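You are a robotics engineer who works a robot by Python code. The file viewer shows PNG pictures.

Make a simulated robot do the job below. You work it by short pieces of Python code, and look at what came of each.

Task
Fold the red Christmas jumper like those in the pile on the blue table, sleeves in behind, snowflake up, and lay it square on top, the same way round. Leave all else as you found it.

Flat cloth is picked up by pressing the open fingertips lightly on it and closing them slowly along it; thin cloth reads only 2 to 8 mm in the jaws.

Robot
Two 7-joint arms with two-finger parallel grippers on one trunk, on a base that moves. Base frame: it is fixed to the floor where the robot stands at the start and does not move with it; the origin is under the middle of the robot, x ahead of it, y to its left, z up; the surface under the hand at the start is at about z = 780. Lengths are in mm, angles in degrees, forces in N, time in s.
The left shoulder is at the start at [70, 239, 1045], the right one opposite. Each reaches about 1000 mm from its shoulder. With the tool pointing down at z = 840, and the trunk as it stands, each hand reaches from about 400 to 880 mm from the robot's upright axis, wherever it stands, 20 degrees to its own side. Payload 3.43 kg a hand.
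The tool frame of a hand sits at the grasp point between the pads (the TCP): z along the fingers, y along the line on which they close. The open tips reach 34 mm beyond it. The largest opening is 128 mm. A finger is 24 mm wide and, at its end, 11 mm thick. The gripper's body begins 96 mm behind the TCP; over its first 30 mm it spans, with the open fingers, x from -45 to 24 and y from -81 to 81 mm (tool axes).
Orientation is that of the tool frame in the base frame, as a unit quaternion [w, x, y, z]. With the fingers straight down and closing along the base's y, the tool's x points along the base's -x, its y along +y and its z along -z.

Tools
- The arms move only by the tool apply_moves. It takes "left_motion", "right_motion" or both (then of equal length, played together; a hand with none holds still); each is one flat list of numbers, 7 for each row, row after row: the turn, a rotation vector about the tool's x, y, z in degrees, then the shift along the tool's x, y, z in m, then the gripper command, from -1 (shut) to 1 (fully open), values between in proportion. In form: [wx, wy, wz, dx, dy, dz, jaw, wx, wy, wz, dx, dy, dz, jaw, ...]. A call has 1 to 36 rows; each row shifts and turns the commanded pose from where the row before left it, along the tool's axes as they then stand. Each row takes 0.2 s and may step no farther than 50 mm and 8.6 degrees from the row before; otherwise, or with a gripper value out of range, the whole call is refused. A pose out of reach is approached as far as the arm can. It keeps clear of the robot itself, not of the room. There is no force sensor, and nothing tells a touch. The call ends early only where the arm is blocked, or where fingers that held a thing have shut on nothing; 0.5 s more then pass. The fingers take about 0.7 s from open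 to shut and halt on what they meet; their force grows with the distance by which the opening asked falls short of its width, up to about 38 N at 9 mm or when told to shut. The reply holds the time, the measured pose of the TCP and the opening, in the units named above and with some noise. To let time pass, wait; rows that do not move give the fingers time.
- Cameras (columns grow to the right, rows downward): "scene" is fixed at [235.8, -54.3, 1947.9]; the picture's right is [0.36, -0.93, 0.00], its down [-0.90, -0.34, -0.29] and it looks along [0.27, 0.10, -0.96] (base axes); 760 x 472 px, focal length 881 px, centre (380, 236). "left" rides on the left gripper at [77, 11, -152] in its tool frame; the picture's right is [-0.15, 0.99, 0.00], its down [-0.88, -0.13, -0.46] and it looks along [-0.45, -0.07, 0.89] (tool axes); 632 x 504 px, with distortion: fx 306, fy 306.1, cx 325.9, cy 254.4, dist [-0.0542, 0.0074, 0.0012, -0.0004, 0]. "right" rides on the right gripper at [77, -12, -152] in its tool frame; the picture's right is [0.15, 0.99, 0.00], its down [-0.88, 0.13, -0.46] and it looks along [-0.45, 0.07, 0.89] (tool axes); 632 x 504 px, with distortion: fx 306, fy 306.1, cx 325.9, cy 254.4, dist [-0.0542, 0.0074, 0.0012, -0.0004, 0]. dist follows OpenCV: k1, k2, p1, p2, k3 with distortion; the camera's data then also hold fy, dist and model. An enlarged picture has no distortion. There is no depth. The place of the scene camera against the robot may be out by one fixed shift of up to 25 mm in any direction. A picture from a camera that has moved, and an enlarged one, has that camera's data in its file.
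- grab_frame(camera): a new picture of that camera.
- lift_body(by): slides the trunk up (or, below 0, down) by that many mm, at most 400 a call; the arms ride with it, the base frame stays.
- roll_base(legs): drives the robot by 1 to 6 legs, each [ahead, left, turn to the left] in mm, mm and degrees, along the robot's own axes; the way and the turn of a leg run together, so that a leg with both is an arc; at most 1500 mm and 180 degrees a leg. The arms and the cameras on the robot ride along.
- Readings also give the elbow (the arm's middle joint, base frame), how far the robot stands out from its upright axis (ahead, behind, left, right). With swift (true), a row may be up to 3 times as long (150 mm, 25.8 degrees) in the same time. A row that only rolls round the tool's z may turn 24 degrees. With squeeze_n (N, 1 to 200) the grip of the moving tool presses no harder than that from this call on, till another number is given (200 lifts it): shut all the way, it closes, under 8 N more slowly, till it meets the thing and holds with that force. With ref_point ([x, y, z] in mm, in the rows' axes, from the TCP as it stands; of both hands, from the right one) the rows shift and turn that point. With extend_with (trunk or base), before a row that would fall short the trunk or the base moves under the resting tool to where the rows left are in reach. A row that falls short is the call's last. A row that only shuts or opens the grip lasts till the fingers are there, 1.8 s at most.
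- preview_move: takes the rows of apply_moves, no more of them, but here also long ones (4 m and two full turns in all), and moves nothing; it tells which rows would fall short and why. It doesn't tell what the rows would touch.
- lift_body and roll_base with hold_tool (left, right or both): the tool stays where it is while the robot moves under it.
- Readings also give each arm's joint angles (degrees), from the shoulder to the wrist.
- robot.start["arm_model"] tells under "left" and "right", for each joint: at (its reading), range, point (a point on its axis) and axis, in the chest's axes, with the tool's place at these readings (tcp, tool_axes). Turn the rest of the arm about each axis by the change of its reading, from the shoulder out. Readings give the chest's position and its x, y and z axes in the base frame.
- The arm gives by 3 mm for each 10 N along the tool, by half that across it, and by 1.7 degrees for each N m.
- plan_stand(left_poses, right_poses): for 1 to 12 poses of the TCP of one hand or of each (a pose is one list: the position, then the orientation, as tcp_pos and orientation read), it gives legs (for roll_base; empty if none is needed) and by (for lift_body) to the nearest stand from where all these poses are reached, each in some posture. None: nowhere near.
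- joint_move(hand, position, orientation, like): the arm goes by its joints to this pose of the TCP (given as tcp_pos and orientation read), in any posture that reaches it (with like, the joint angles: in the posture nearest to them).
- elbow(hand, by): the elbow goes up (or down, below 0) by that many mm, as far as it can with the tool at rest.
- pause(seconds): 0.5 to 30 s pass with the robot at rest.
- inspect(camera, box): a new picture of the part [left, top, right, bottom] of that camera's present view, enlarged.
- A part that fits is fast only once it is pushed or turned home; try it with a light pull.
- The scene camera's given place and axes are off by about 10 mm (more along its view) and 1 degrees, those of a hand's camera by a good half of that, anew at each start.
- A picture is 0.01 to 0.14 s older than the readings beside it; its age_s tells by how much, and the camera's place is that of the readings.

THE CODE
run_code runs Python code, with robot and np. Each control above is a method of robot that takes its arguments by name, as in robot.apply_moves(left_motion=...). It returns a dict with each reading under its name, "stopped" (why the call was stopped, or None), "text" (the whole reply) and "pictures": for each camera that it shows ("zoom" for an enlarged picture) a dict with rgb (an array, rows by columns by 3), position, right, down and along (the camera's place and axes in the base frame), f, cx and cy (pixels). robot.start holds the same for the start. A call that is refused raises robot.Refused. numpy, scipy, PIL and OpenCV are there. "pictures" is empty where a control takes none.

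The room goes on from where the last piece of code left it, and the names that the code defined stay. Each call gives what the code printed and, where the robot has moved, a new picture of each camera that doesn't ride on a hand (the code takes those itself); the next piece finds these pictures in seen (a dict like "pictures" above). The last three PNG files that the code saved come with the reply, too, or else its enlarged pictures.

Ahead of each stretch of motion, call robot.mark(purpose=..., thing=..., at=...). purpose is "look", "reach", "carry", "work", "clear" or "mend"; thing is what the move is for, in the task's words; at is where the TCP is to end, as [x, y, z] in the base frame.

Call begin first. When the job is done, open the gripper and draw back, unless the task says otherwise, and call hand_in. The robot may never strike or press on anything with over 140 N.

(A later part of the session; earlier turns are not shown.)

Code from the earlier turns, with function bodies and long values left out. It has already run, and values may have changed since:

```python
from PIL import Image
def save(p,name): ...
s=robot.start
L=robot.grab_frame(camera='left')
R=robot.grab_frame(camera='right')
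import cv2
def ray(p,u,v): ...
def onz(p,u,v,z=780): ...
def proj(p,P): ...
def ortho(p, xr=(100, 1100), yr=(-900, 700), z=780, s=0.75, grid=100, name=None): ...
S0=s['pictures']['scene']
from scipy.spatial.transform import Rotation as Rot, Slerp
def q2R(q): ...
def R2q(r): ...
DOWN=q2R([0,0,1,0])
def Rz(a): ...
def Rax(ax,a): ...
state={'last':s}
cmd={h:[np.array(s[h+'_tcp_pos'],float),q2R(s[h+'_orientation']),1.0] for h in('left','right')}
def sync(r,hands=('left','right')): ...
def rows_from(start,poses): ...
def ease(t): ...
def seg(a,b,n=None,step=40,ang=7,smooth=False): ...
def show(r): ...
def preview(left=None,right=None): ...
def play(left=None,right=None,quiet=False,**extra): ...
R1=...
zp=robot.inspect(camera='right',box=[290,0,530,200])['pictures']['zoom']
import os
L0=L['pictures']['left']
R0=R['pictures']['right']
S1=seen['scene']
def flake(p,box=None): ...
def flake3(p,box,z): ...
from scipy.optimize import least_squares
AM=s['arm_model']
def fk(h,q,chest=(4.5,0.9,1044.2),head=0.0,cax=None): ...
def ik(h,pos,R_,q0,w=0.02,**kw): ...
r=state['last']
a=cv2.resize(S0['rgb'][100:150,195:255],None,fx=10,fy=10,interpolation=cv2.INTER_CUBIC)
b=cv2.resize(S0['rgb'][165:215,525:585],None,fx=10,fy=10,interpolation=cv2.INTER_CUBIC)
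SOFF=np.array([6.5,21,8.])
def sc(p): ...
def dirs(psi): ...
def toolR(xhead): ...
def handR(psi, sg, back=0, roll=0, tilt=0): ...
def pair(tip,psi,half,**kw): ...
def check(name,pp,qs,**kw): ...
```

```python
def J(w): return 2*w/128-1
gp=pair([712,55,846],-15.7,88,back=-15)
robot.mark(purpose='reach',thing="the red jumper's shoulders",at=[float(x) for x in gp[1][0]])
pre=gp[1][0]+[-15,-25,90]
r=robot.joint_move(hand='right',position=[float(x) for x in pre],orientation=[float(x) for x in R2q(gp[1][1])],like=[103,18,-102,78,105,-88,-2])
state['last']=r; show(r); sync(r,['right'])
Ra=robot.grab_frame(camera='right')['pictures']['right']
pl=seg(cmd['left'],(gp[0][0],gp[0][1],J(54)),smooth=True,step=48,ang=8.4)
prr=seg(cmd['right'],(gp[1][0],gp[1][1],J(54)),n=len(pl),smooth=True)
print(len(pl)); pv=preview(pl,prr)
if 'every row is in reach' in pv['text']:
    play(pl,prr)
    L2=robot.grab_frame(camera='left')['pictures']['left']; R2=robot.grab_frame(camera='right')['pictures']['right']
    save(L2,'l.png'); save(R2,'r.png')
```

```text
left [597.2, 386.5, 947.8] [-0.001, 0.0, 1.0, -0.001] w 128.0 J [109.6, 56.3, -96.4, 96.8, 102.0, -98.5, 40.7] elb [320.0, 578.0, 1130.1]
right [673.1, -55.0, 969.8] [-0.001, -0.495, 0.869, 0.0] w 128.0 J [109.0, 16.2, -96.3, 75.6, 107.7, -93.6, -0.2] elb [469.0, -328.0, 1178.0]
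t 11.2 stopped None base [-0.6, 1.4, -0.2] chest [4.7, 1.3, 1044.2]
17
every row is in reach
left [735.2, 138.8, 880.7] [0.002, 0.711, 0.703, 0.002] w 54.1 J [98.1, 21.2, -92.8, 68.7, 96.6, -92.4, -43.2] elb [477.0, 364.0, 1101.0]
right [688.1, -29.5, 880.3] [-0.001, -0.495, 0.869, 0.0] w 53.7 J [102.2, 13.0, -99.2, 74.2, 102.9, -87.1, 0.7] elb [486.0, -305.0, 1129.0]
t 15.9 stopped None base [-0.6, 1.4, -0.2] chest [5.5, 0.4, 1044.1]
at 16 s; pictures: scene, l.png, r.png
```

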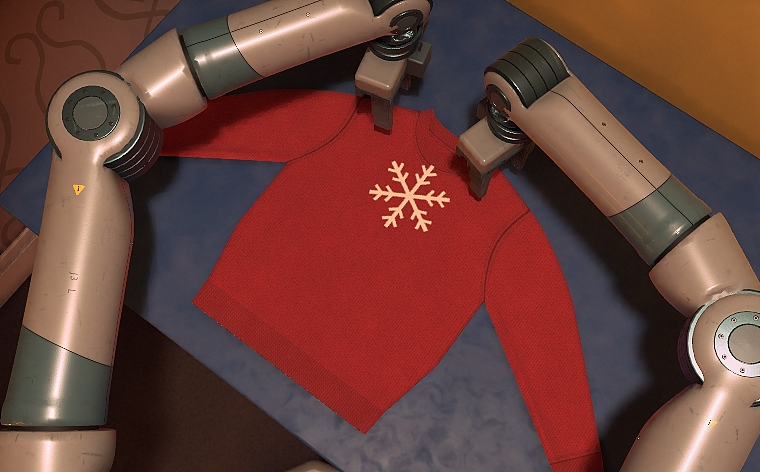

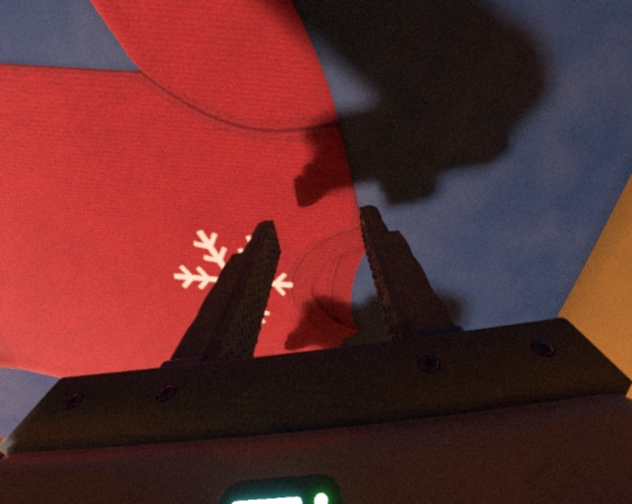

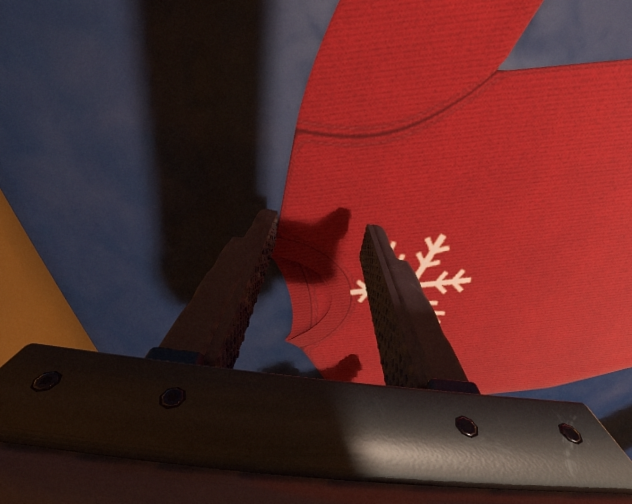

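```python
from scipy.spatial import cKDTree
from scipy import ndimage as ndi
def redness(p):
    im=cv2.GaussianBlur(p['rgb'].astype(np.float32),(0,0),0.8)
    return (im[...,0]-im[...,1]*0.5-im[...,2]*0.5)/(im.sum(-1)+20), im
def edgepts(p):
    rd,im=redness(p)
    red=(rd>0.30)&(im[...,1]<0.42*im[...,0])
    blue=(im[...,2]>im[...,0]*0.95)&(im[...,2]>40)
    red=ndi.binary_opening(red,iterations=2); blue=ndi.binary_opening(blue,iterations=2)
    dr=ndi.distance_transform_edt(~red); db=ndi.distance_transform_edt(~blue)
    f=im[...,0]-im[...,2]
    gy,gx=np.gradient(f); g=np.hypot(gx,gy)
    cand=(dr<=3)&(db<=4)&(g>8); vs,us=np.nonzero(cand); out=[]
    for u,v in zip(us,vs):
        n=np.array([gx[v,u],gy[v,u]])/g[v,u]
        a,c=ndi.map_coordinates(g,[[v-n[1],v+n[1]],[u-n[0],u+n[0]]],order=1); b=g[v,u]
        if b>=a and b>c and 3<u<g.shape[1]-4 and 3<v<g.shape[0]-4:
            d=0.5*(a-c)/(a-2*b+c); out.append([u+d*n[0],v+d*n[1]])
    return np.array(out)
def norm_xy(p,uv):
    uv=np.asarray(uv,float).reshape(-1,2)
    if p.get('dist') is not None:
        K=np.array([[p['f'],0,p['cx']],[0,p.get('fy',p['f']),p['cy']],[0,0,1]])
        return cv2.undistortPoints(uv[:,None],K,np.array(p['dist']))[:,0]
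    return (uv-[p['cx'],p['cy']])/p['f']
def corr(p,x):
    A=np.array([p['right'],p['down'],p['along']]).T
    q=dict(p); q['position']=np.array(p['position'])+A@x[:3]
    B=A@Rot.from_rotvec(np.radians(x[3:6])).as_matrix(); q['right'],q['down'],q['along']=B.T
    return q
def back(p,xy,z):
    D=np.array(p['along'])+xy[:,:1]*np.array(p['right'])+xy[:,1:]*np.array(p['down']); o=np.array(p['position'])
    return (o+D*((z-o[2])/D[:,2:]))[:,:2]
views=[('left',L0),('left',L2),('right',R0),('right',R1),('right',Ra),('right',R2)]
E=[norm_xy(p,edgepts(p))[::3] for _,p in views]; ES=norm_xy(S1,edgepts(S1)); print([len(e) for e in E],len(ES))
FS=norm_xy(S1,np.c_[flake(S1,[360,150,460,240])]); FL=norm_xy(L0,np.c_[flake(L0,[10,200,130,310])]); FR=norm_xy(R0,np.c_[flake(R0,[460,150,580,250])])
tipobs=[(np.array(s['left_tcp_pos'])+[-12,-64,-34],(217.3,132.3)),(np.array(s['left_tcp_pos'])+[-12,-75,-34],(224,133.6)),(np.array(s['right_tcp_pos'])+[-12,75,-34],(543,199)),(np.array(s['right_tcp_pos'])+[-12,64,-34],(551.5,202.3))]
A0=np.array([S1['right'],S1['down'],S1['along']])
x0=np.r_[np.zeros(12),A0@SOFF,0,0,0,786.]
def res(x):
    z=x[18]; Sx=corr(S1,x[12:18]); P=back(Sx,ES,z); T=cKDTree(P); out=[]
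    for (h,p),e in zip(views,E):
        Q=back(corr(p,x[0:6] if h=='left' else x[6:12]),e,z)
        d,i=T.query(Q,k=8); N=P[i]; c=N.mean(1); C=np.einsum('nki,nkj->nij',N-c[:,None],N-c[:,None]); w,V=np.linalg.eigh(C); n=V[:,:,0]
        rr=((Q-c)*n).sum(1); rr=np.where(d[:,0]<20,rr,0); out.append(np.abs(rr)*0.3)
    fs=back(Sx,FS,z).mean(0)
    out.append(back(corr(L0,x[0:6]),FL,z).mean(0)-fs); out.append(back(corr(R0,x[6:12]),FR,z).mean(0)-fs)
    for P_,uv in tipobs: out.append((proj(Sx,P_)-uv)/1.5)
    out+= [x[0:3]/4,x[3:6]/0.5,x[6:9]/4,x[9:12]/0.5,x[12:15]/20,x[15:18]/0.8]
    return np.concatenate(out)
o=least_squares(res,x0,loss='soft_l1',x_scale=np.r_[[4]*3,[.5]*3,[4]*3,[.5]*3,[10]*3,[.5]*3,4],diff_step=None,max_nfev=60)
XC=o.x; print(XC.round(2)); print(np.sqrt(np.mean(res(XC)[:sum(len(e) for e in E)]**2))/0.3)
def cal(p,h): return corr(p,XC[{'left':slice(0,6),'right':slice(6,12),'scene':slice(12,18)}[h]])
print(flake3(cal(S1,'scene'),[360,150,460,240],XC[18]))
ims=[]
for p,h in((L2,'left'),(R2,'right')):
    im=ortho(cal(p,h),xr=(600,820),yr=(-150,260),s=2.5,grid=50,z=XC[18])
    for g in gp:
        for sy in(1,-1):
            pts=[g[0]+g[1].apply([dx,sy*dy,0]) for dx,dy in((-12,27),(12,27),(12,38),(-12,38))]
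            cv2.polylines(im,[np.array([[(260-q[1])*2.5,(820-q[0])*2.5] for q in pts],np.int32)],True,(0,255,0),1)
    ims.append(im)
Image.fromarray(np.vstack(ims)).save('o.png')
```

```text
[320, 145, 214, 139, 351, 229] 1769
[ 3.0900e+00  1.2600e+00 -1.6400e+00 -2.2000e-01  3.4000e-01  3.5000e-01
  6.4000e+00 -2.6800e+00  4.8900e+00 -4.8000e-01 -1.7000e-01 -4.5000e-01
 -1.3210e+01  2.0090e+01  7.5000e-01  1.7300e+00 -2.0000e-01 -9.8000e-01
  7.8659e+02]
0.6637827011915188
(array([640.3,  76.6]), np.float64(35.9), np.float64(56.4), np.float64(-14.7))
at 16 s; pictures: o.png
```

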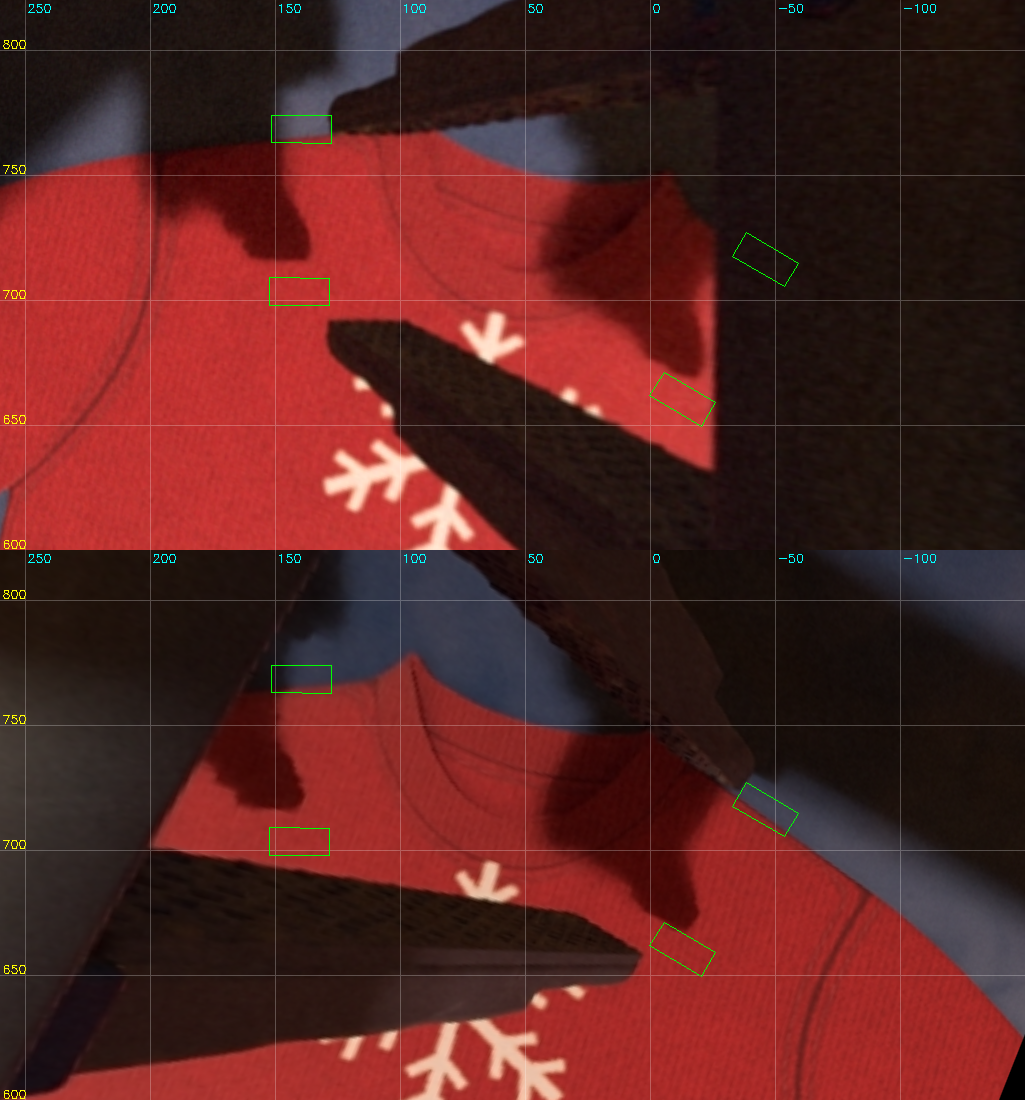

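```python
eb0,ea0=dirs(-14.7)
c0=np.array([712,55,783.])-5*eb0+2*ea0
gp=pair(c0,-14.7,88,back=-15)
robot.mark(purpose='reach',thing="the red jumper's shoulders",at=[float(x) for x in gp[0][0]])
pl=seg(cmd['left'],(gp[0][0],gp[0][1],J(54)),n=6,smooth=True)
prr=seg(cmd['right'],(gp[1][0],gp[1][1],J(54)),n=6,smooth=True)
print(gp[0][0],gp[1][0])
play(pl,prr)
def hands(names=('l.png','r.png'),join=True):
    a=robot.grab_frame(camera='left')['pictures']['left']; b=robot.grab_frame(camera='right')['pictures']['right']
    Image.fromarray(np.hstack([a['rgb'],b['rgb']])).save('hands.png'); return a,b
L3,R3=hands()
def zooms(box=(220,130,440,300),gain=1.5):
    a=robot.inspect(camera='left',box=list(box))['pictures']['zoom']; b=robot.inspect(camera='right',box=list(box))['pictures']['zoom']
    Image.fromarray(np.clip(np.hstack([a['rgb'],b['rgb']]).astype(float)*gain,0,255).astype(np.uint8)).save('zooms.png'); return a,b
zooms();
```

```text
[730.00187625 143.32288747 817.        ] [685.340478   -26.91623702 817.        ]
left [729.2, 142.9, 817.8] [0.001, 0.705, 0.709, 0.001] w 54.1 J [93.5, 22.6, -94.7, 71.7, 93.8, -87.6, -40.8] elb [477.0, 374.0, 1069.0]
right [685.6, -26.6, 817.1] [0.002, -0.502, 0.865, -0.002] w 53.7 J [97.2, 13.2, -100.7, 76.1, 98.5, -82.7, 1.5] elb [492.0, -306.0, 1093.0]
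t 17.6 stopped None base [-0.6, 1.4, -0.2] chest [5.5, 0.5, 1046.0]
at 18 s; pictures: scene, hands.png, zooms.png
```

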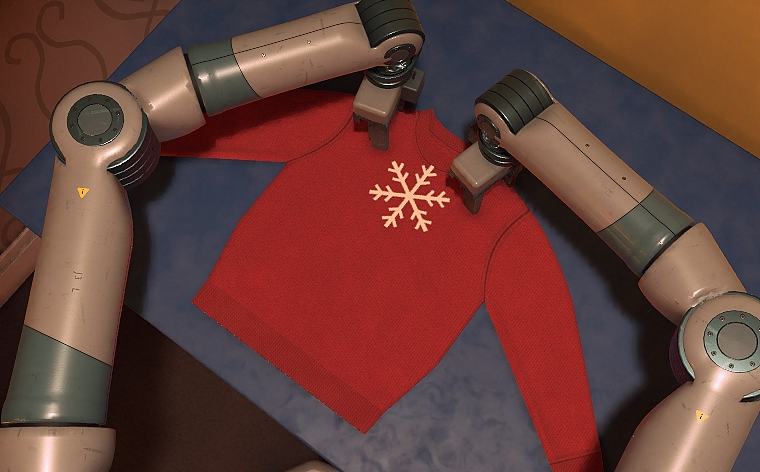

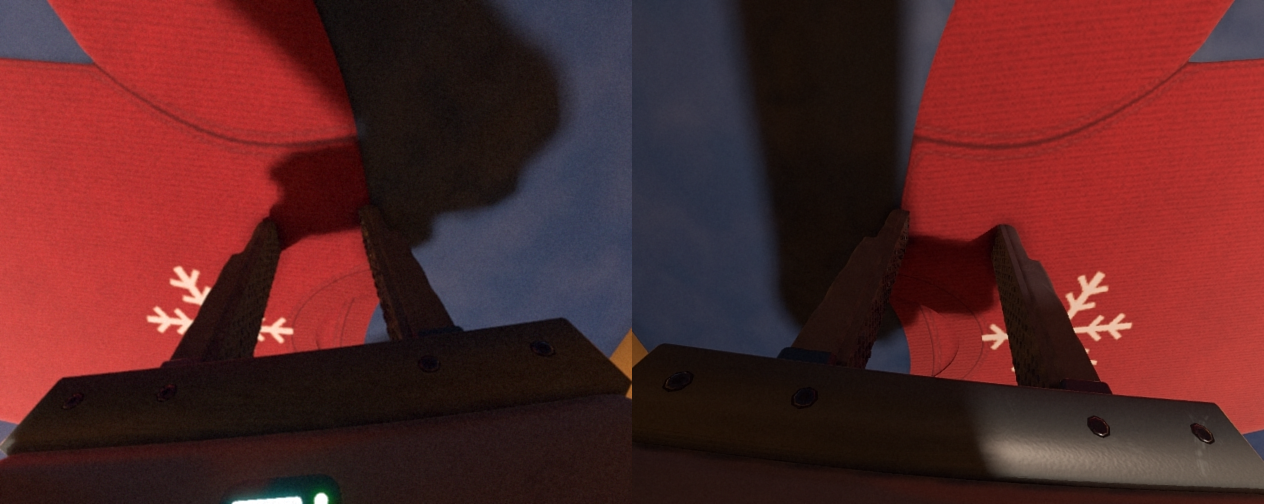

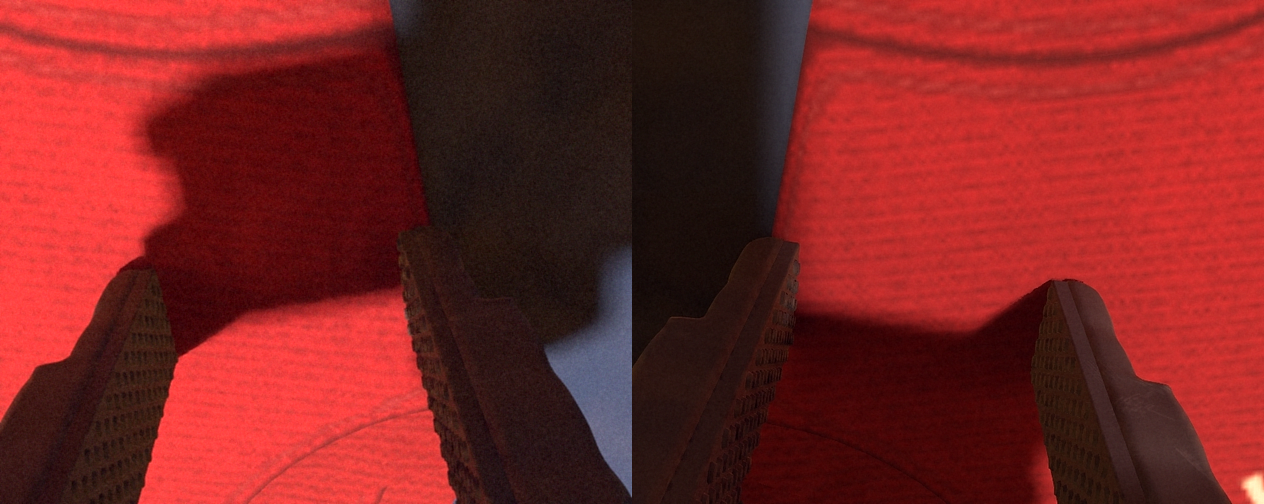

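```python
def hold(h,js,dz=0):
    p,R_,_=cmd[h]; return [(p+[0,0,dz],R_,j) for j in js]
r=play(hold('left',[J(54)],-2),hold('right',[J(54)],-2))
ws=[J(w) for w in(48,42,36,30,24,18,12)]+[-1,-1]
r=play(hold('left',ws),hold('right',ws))
hands(); zooms();
```

```text
left [729.1, 142.8, 816.9] [0.001, 0.705, 0.709, 0.001] w 54.1 J [93.4, 22.6, -94.7, 71.6, 93.7, -87.5, -40.9] elb [477.0, 374.0, 1068.0]
right [685.5, -26.8, 816.6] [0.002, -0.502, 0.865, -0.001] w 53.7 J [97.0, 13.2, -100.7, 76.1, 98.4, -82.7, 1.4] elb [492.0, -306.0, 1093.0]
t 18.1 stopped None base [-0.6, 1.4, -0.2] chest [5.0, 0.4, 1046.1]
left [728.9, 142.4, 817.0] [0.001, 0.706, 0.708, -0.001] w 4.1 J [93.2, 22.6, -94.5, 71.5, 93.8, -87.5, -41.1] elb [477.0, 374.0, 1067.0]
right [685.6, -26.4, 816.5] [-0.001, -0.503, 0.864, 0.003] w 4.1 J [96.8, 13.2, -100.4, 75.5, 98.8, -83.0, 0.8] elb [492.0, -306.0, 1091.0]
t 26.1 stopped None base [-0.6, 1.4, -0.2] chest [4.8, 0.4, 1046.0]
at 26 s; pictures: scene, hands.png, zooms.png
```

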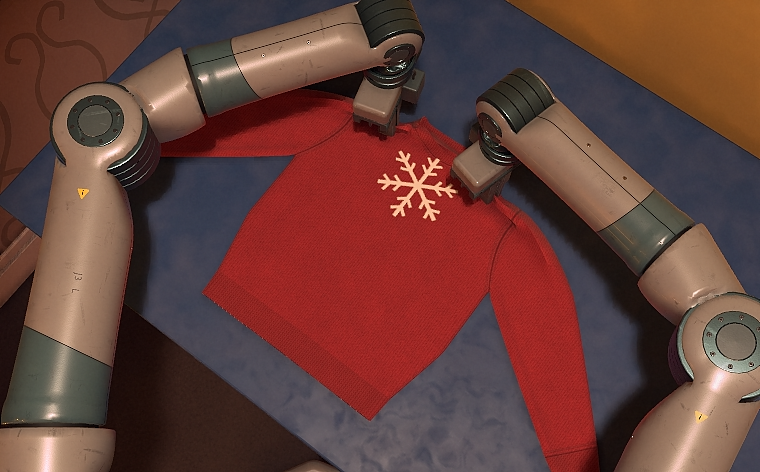

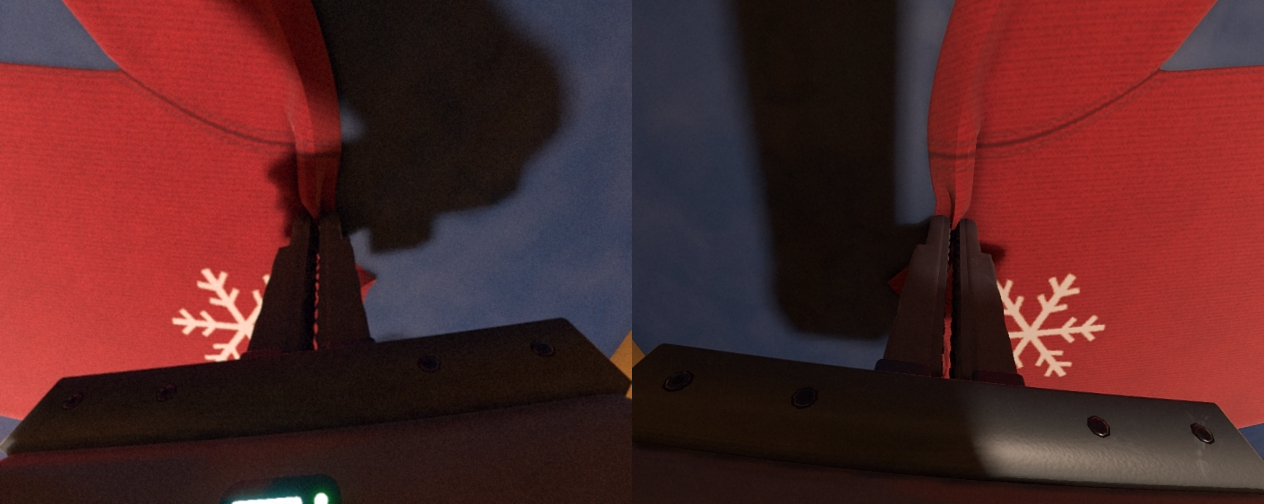

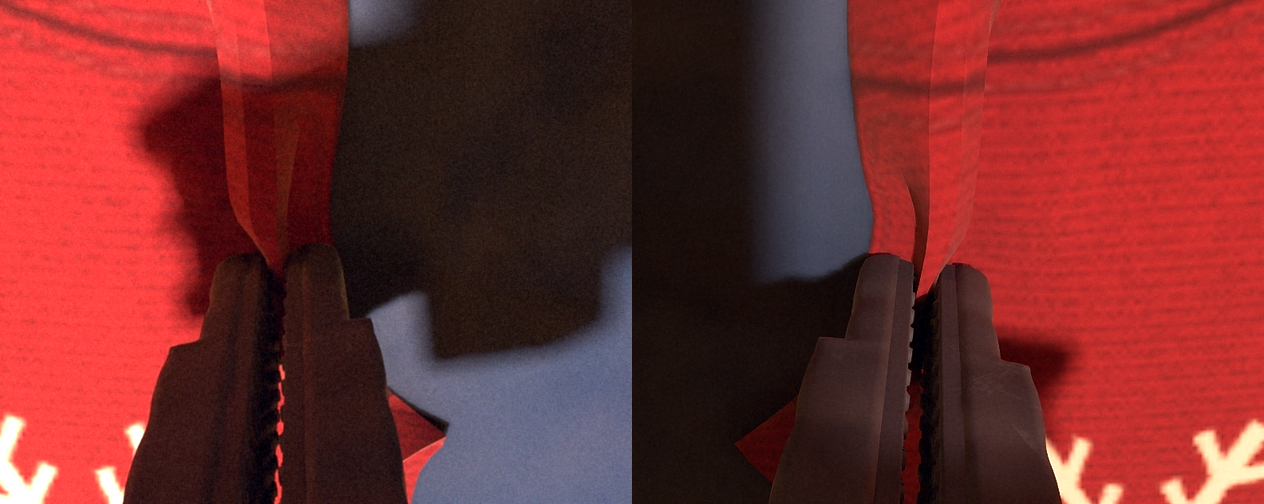

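```python
from scipy.interpolate import PchipInterpolator
def pairpath(keys,n,jaw=-1,smooth=True):
    # keys: rows of x,y,z(tip),psi,half,back,roll,tilt
    K=np.array(keys,float); d=np.r_[0,np.cumsum(np.linalg.norm(np.diff(K[:,:3],axis=0),axis=1)+2*np.abs(np.diff(K[:,3]))+1e-3)]
    f=PchipInterpolator(d/d[-1],K); pl=[];pr=[]
    for i in range(1,n+1):
        t=i/n
        if smooth: t=0.5*t+0.5*ease(t)
        k=f(t); pp=pair(k[:3],k[3],k[4],back=k[5],roll=k[6],tilt=k[7])
        pl.append((pp[0][0],pp[0][1],jaw)); pr.append((pp[1][0],pp[1][1],jaw))
    return pl,pr
k0=[c0[0],c0[1],781,-14.7,88,-15,0,0]
k1=[735,60,860,-12,87,-3,5,5]
k2=[790,85,1020,0,87,15,13,22]
pl,prr=pairpath([k0,k1,k2],12)
pv=preview(pl,prr)
if 'every row is in reach' in pv['text']:
    robot.mark(purpose='work',thing='the red jumper (turn it face down)',at=[float(x) for x in pl[-1][0]])
    play(pl,prr); hands();
```

```text
every row is in reach
left [776.5, 179.1, 1052.0] [0.204, 0.788, 0.575, 0.082] w 4.1 J [106.8, 31.1, -83.8, 73.6, 94.3, -83.2, -63.5] elb [436.0, 433.0, 1159.0]
right [777.7, -9.4, 1050.5] [-0.205, 0.786, -0.577, 0.084] w 3.9 J [109.7, 14.0, -89.6, 66.7, 95.6, -78.4, -53.1] elb [469.0, -311.0, 1188.0]
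t 29.6 stopped None base [-0.6, 1.4, -0.2] chest [5.4, 0.7, 1044.1]
at 30 s; pictures: scene, hands.png
```

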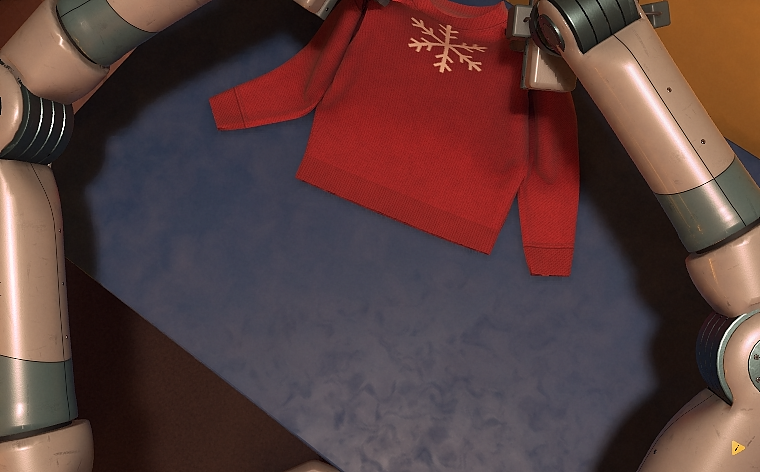

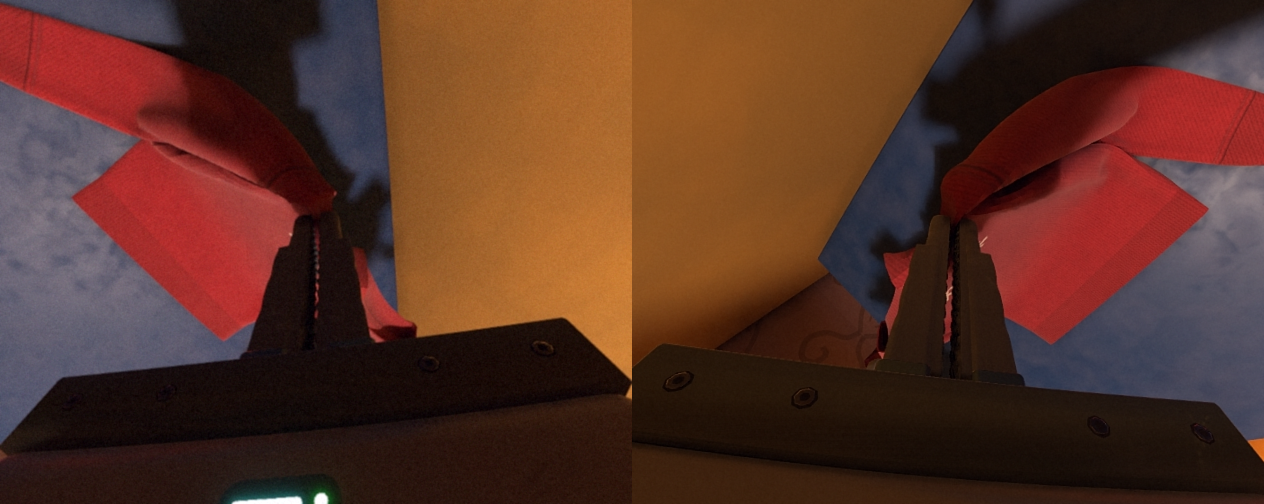

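```python
k3=[795,150,1215,30,87,20,15,45]
pl,prr=pairpath([k2,k3],13)
pv=preview(pl,prr)
if 'every row is in reach' in pv['text']:
    robot.mark(purpose='work',thing='the red jumper (turn it face down)',at=[float(x) for x in pl[-1][0]])
    play(pl,prr); La,Rb=hands();
```

```text
every row is in reach
left [725.2, 220.7, 1239.6] [0.243, 0.628, 0.669, 0.316] w 4.1 J [125.1, 33.2, -87.1, 87.8, 76.4, -91.6, -34.6] elb [377.0, 447.0, 1262.0]
right [823.1, 56.1, 1238.5] [-0.368, 0.878, -0.267, 0.153] w 4.1 J [114.8, 2.7, -73.4, 35.9, 101.3, -74.0, -107.6] elb [456.0, -228.0, 1233.0]
t 33.6 stopped None base [-0.6, 1.4, -0.2] chest [5.1, 1.0, 1044.2]
at 35 s; pictures: scene, hands.png
```

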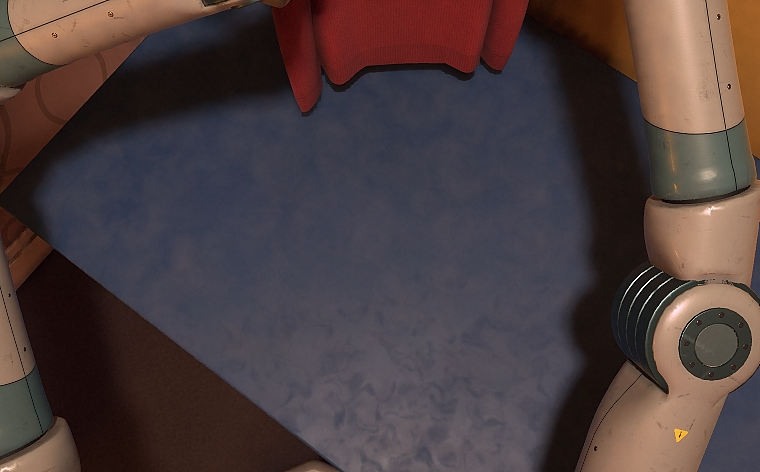

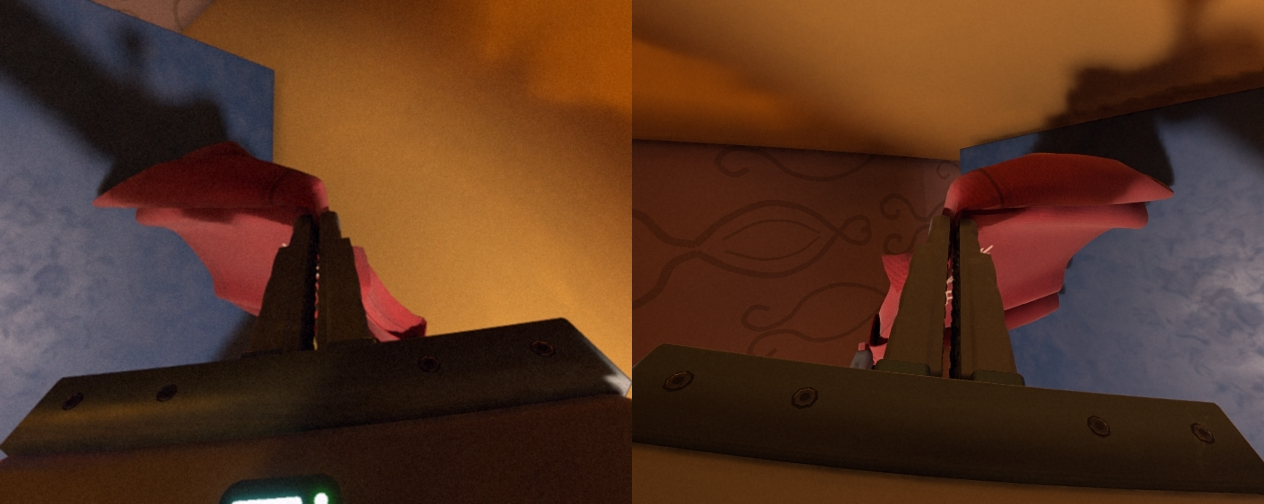

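```python
a=robot.inspect(camera='scene',box=[260,0,540,130])['pictures']['zoom']
Image.fromarray(np.clip(a['rgb']*1.7,0,255).astype(np.uint8)).save('a.png')
b=robot.inspect(camera='left',box=[80,120,340,330])['pictures']['zoom']
c=robot.inspect(camera='right',box=[300,130,560,340])['pictures']['zoom']
Image.fromarray(np.clip(np.hstack([b['rgb'],c['rgb']])*1.4,0,255).astype(np.uint8)).save('b.png')
def tri(obs):
    A=np.zeros((3,3)); B=np.zeros(3); rs=[]
    for p,uv in obs:
        d=ray(p,*uv); d/=np.linalg.norm(d); M=np.eye(3)-np.outer(d,d); A+=M; B+=M@np.array(p['position']); rs.append((M,np.array(p['position'])))
    X=np.linalg.solve(A,B); return X.round(1),[round(float(np.linalg.norm(M@(X-o))),1) for M,o in rs]
Sx=cal(seen['scene'],'scene')
print('left cuff',tri([(Sx,(305,113)),(cal(La,'left'),(95,203))]))
print('right cuff',tri([(Sx,(499,70)),(cal(Rb,'right'),(541,196))]))
print('left hem',tri([(Sx,(338,85)),(cal(La,'left'),(137,218))]))
print('right hem',tri([(Sx,(468,73)),(cal(Rb,'right'),(516,222))]))
```

```text
left cuff (array([682.4, 247. , 840.7]), [2.1, 2.1])
right cuff (array([838.8,  20. , 848.5]), [1.5, 1.5])
left hem (array([722.2, 215.1, 872.2]), [0.4, 0.4])
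right hem (array([811.9,  56.4, 859. ]), [2.6, 2.6])
at 37 s; pictures: a.png, b.png
```

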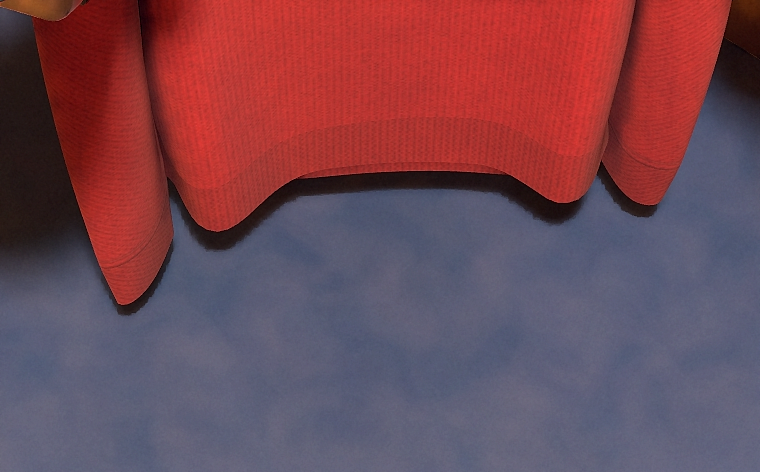

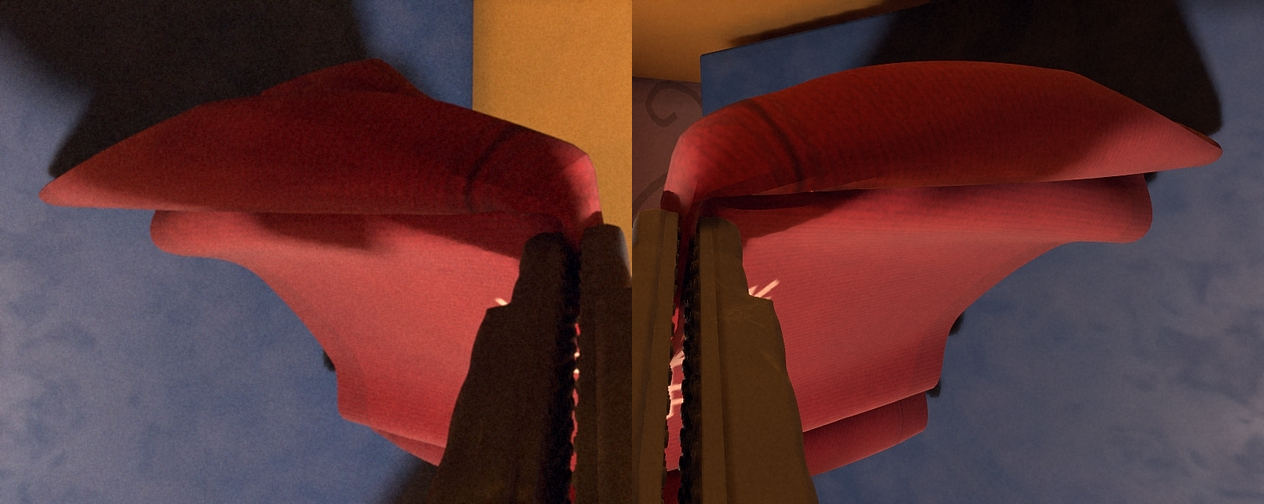

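```python
eb,ea=dirs(30)
def kk(s_,z,back=20,roll=15,tilt=40,half=87):
    p=np.array([795,150,0])-s_*eb; return [p[0],p[1],z,30,half,back,roll,tilt]
keys=[k3,kk(8,1170,tilt=44),kk(50,1128,tilt=42),kk(150,1050,tilt=36),kk(220,982,tilt=30)]
pl,prr=pairpath(keys,14)
pv=preview(pl,prr)
if 'every row is in reach' in pv['text']:
    robot.mark(purpose='work',thing='the red jumper (turn it face down)',at=[float(x) for x in pl[-1][0]])
    play(pl,prr); La,Rb=hands();
```

```text
every row is in reach
left [541.8, 114.3, 1011.7] [0.205, 0.642, 0.711, 0.198] w 4.1 J [114.5, 33.4, -87.8, 128.7, 82.6, -93.7, 10.6] elb [411.0, 448.0, 1201.0]
right [638.2, -50.5, 1010.8] [-0.279, 0.911, -0.296, 0.067] w 3.9 J [103.7, 35.3, -82.9, 103.8, 97.2, -69.0, -72.6] elb [427.0, -460.0, 1135.0]
t 40.7 stopped None base [-0.6, 1.4, -0.2] chest [4.4, 0.0, 1043.3]
at 41 s; pictures: scene, hands.png
```

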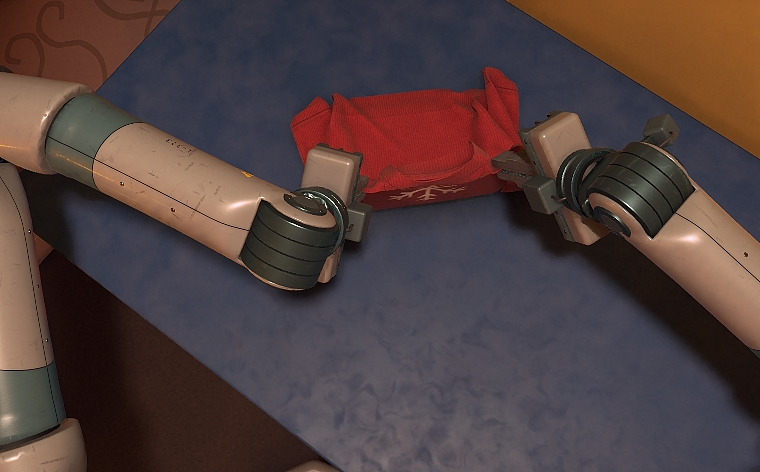

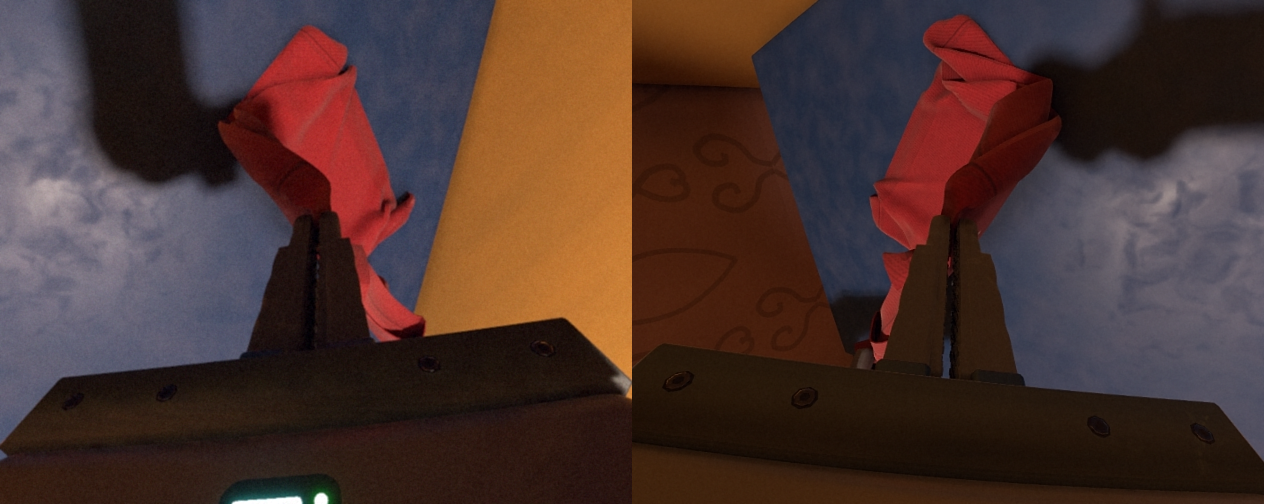

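```python
def szoom(box,name='a.png',gain=1.6):
    a=robot.inspect(camera='scene',box=list(box))['pictures']['zoom']
    Image.fromarray(np.clip(a['rgb']*gain,0,255).astype(np.uint8)).save(name); return a
szoom([275,55,545,225])
b=robot.inspect(camera='left',box=[180,10,460,260])['pictures']['zoom']
c=robot.inspect(camera='right',box=[190,0,470,250])['pictures']['zoom']
Image.fromarray(np.clip(np.hstack([b['rgb'],c['rgb']])*1.3,0,255).astype(np.uint8)).save('b.png')
```

```text
at 41 s; pictures: a.png, b.png
```

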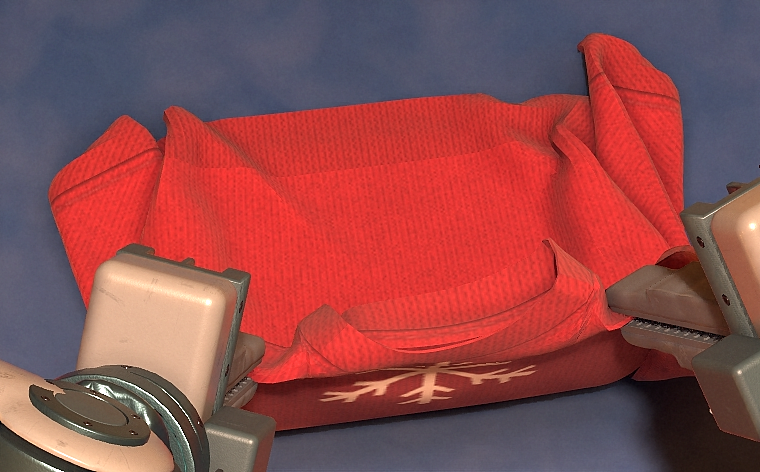

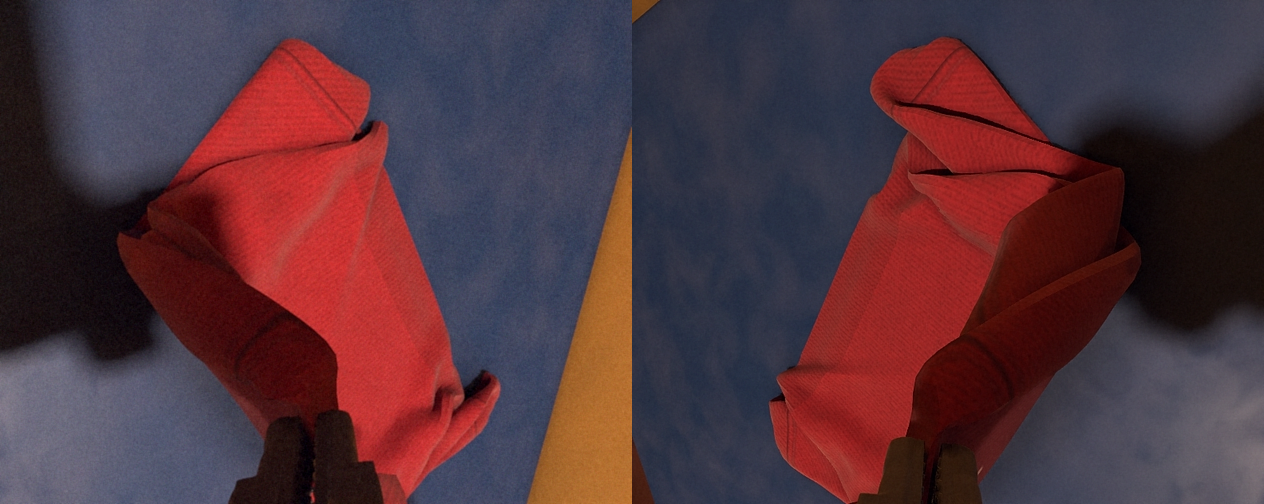

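```python
keys=[kk(220,982,tilt=30),kk(310,900,tilt=22,back=15,roll=13),kk(385,825,tilt=14,back=10,roll=10),kk(415,797,tilt=10,back=8,roll=8,half=88)]
pl,prr=pairpath(keys,11)
pv=preview(pl,prr)
if 'every row is in reach' in pv['text']:
    robot.mark(purpose='work',thing='the red jumper (turn it face down)',at=[float(x) for x in pl[-1][0]])
    play(pl,prr); La,Rb=hands(); szoom([260,100,620,400]);
```

```text
every row is in reach
left [383.9, 19.3, 830.6] [0.101, 0.561, 0.82, 0.048] w 4.1 J [97.7, 15.7, -93.4, 140.1, 81.9, -89.1, 55.9] elb [488.0, 324.0, 1098.0]
right [477.4, -140.3, 830.6] [-0.111, 0.896, -0.43, -0.009] w 3.9 J [97.4, 45.2, -95.7, 130.6, 89.8, -74.0, -43.2] elb [393.0, -520.0, 1083.0]
t 43.8 stopped None base [-0.6, 1.4, -0.2] chest [4.1, -0.6, 1043.5]
at 44 s; pictures: scene, hands.png, a.png
```

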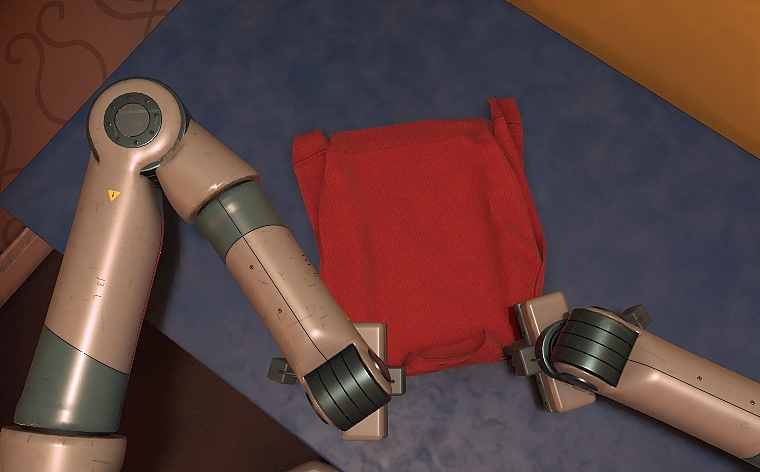

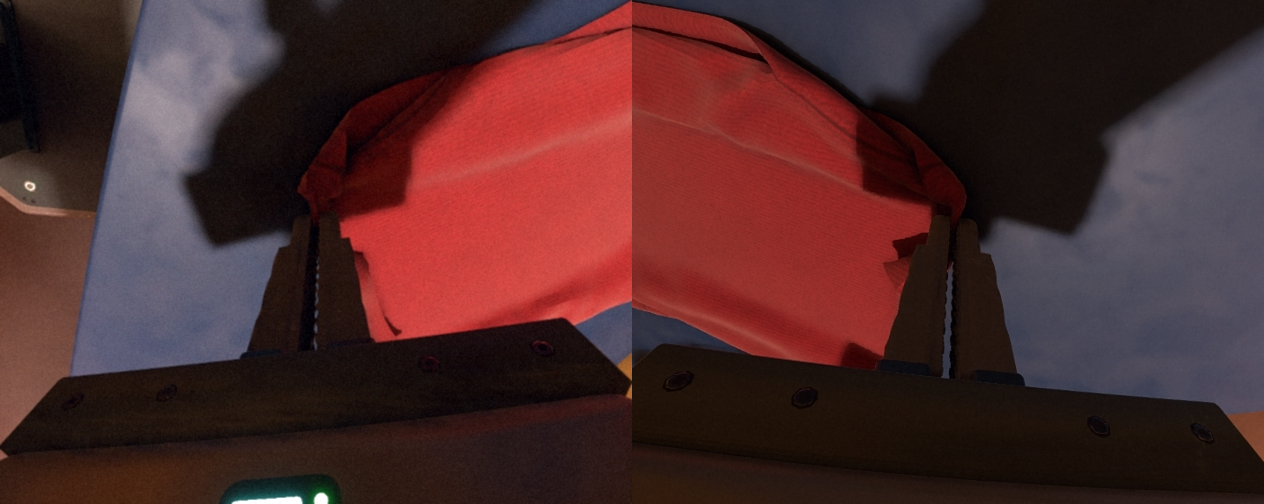

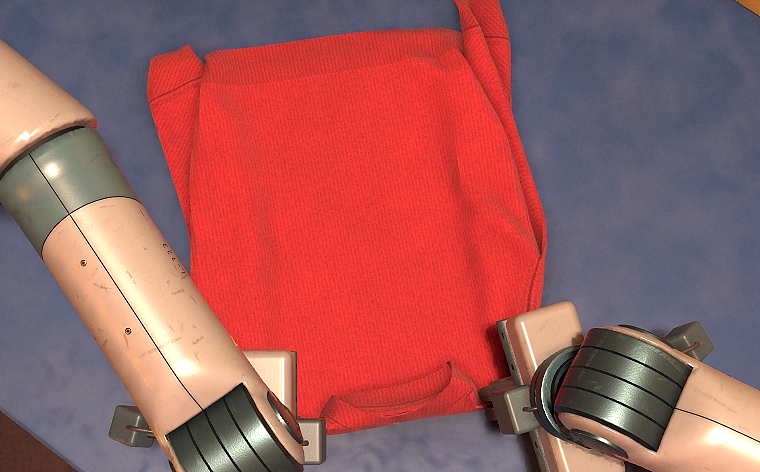

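```python
a=robot.inspect(camera='scene',box=[270,110,400,230])['pictures']['zoom']
b=robot.inspect(camera='scene',box=[440,85,570,205])['pictures']['zoom']
c=robot.inspect(camera='scene',box=[450,190,580,330])['pictures']['zoom']
def enh(im,g=1.0):
    f=im.astype(np.float32); l=f.sum(-1); 
    lb=cv2.GaussianBlur(l,(0,0),1.2); bg=cv2.GaussianBlur(l,(0,0),25)
    k=np.clip((lb/(bg+1))**2.0,0.2,2.0)*g
    return np.clip(cv2.GaussianBlur(f,(0,0),0.8)*k[...,None],0,255).astype(np.uint8)
Image.fromarray(np.vstack([np.hstack([enh(a['rgb'],1.3),enh(b['rgb'],1.3)])])).save('a.png')
Image.fromarray(enh(c['rgb'],1.3)).save('c.png')
ortho(cal(seen['scene'],'scene'),xr=(300,900),yr=(-300,350),s=1.6,grid=50,z=790,name='o.png');
```

```text
at 44 s; pictures: a.png, c.png, o.png
```

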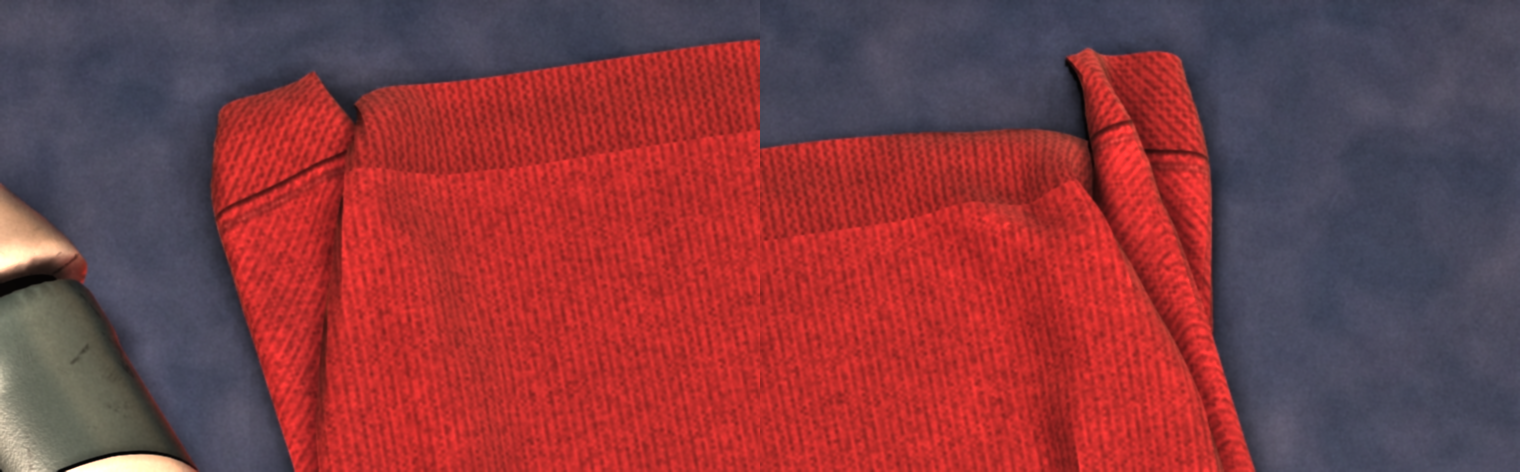

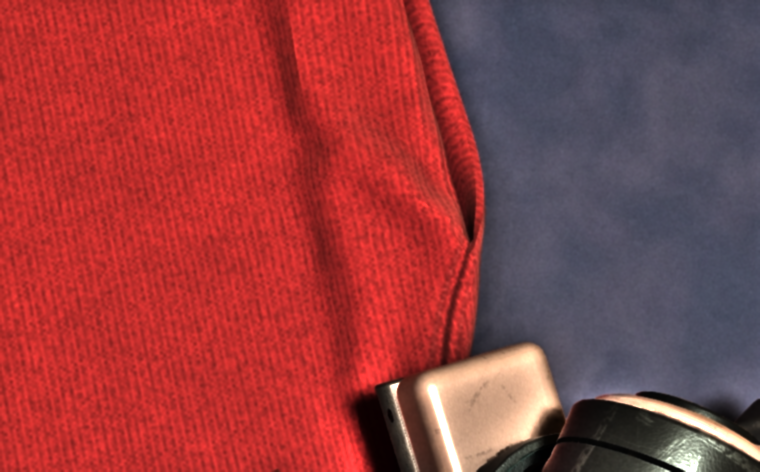

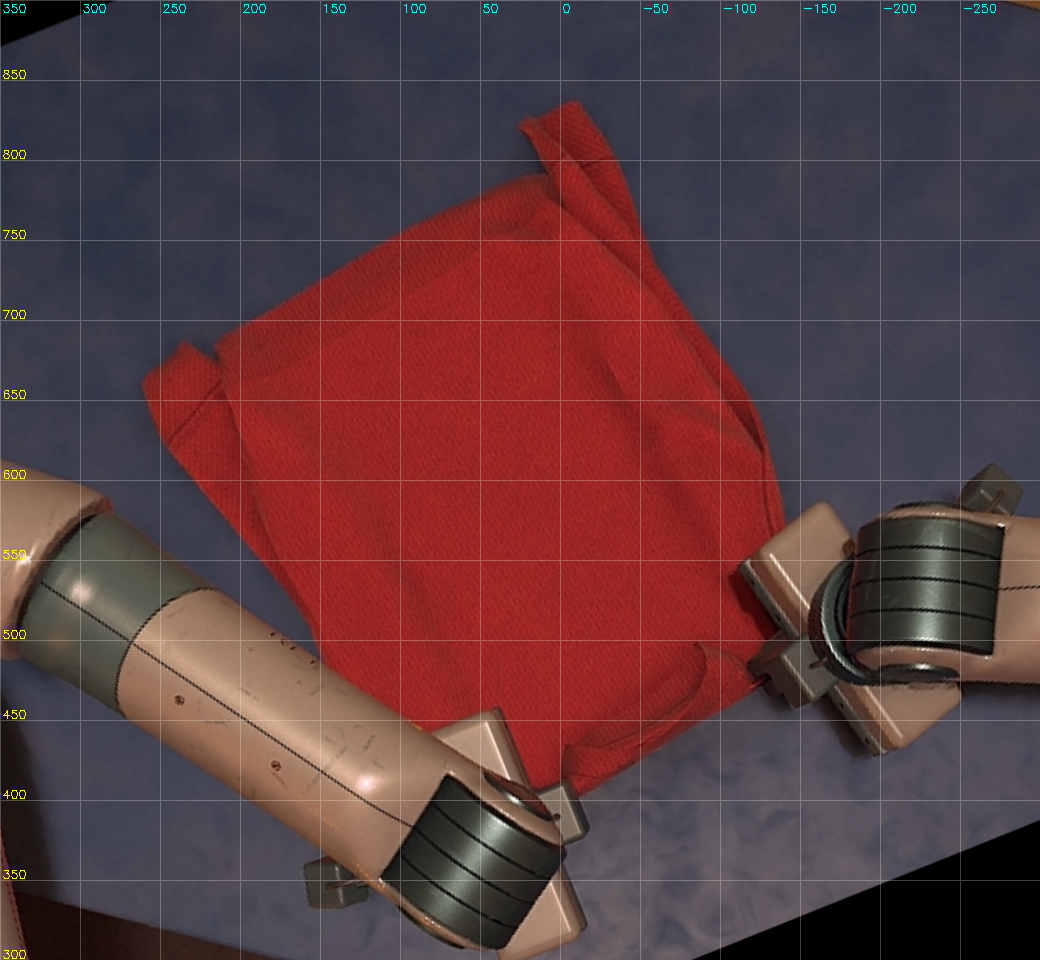

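```python
def posepair(k,w):
    pp=pair(k[:3],k[3],k[4],back=k[5],roll=k[6],tilt=k[7]); return (pp[0][0],pp[0][1],J(w)),(pp[1][0],pp[1][1],J(w))
seq=[(kk(416,794,tilt=7,back=6,roll=6,half=88),0),(kk(420,792,tilt=4,back=4,roll=4,half=88),16),(kk(428,792,tilt=1,back=2,roll=3,half=88),30),(kk(438,793,tilt=-2,back=0,roll=3,half=88),42),
     (kk(450,797,tilt=-5,back=0,roll=3,half=88),50),(kk(458,812,tilt=-8,back=0,roll=3,half=90),54),(kk(455,845,tilt=-8,back=0,roll=3,half=96),54),(kk(440,880,tilt=-6,back=0,roll=2,half=110),54),(kk(420,900,tilt=-3,back=0,roll=0,half=125),54)]
pl=[posepair(k,w)[0] for k,w in seq]; prr=[posepair(k,w)[1] for k,w in seq]
pv=preview(pl,prr)
if 'every row is in reach' in pv['text']:
    robot.mark(purpose='clear',thing="the red jumper's shoulders",at=[float(x) for x in pl[-1][0]])
    play(pl,prr); La,Rb=hands(); szoom([260,100,620,420]);
```

```text
every row is in reach
left [369.6, 48.8, 934.5] [-0.012, 0.499, 0.866, -0.024] w 54.4 J [103.7, 23.7, -80.2, 132.4, 111.2, -90.1, 50.3] elb [462.0, 382.0, 1146.0]
right [495.4, -166.7, 934.0] [0.022, 0.867, -0.498, -0.014] w 54.1 J [109.0, 39.0, -93.2, 117.9, 109.2, -92.8, -41.6] elb [405.0, -484.0, 1157.0]
t 46.2 stopped None base [-0.6, 1.4, -0.2] chest [4.3, -0.5, 1043.8]
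at 46 s; pictures: scene, hands.png, a.png
```

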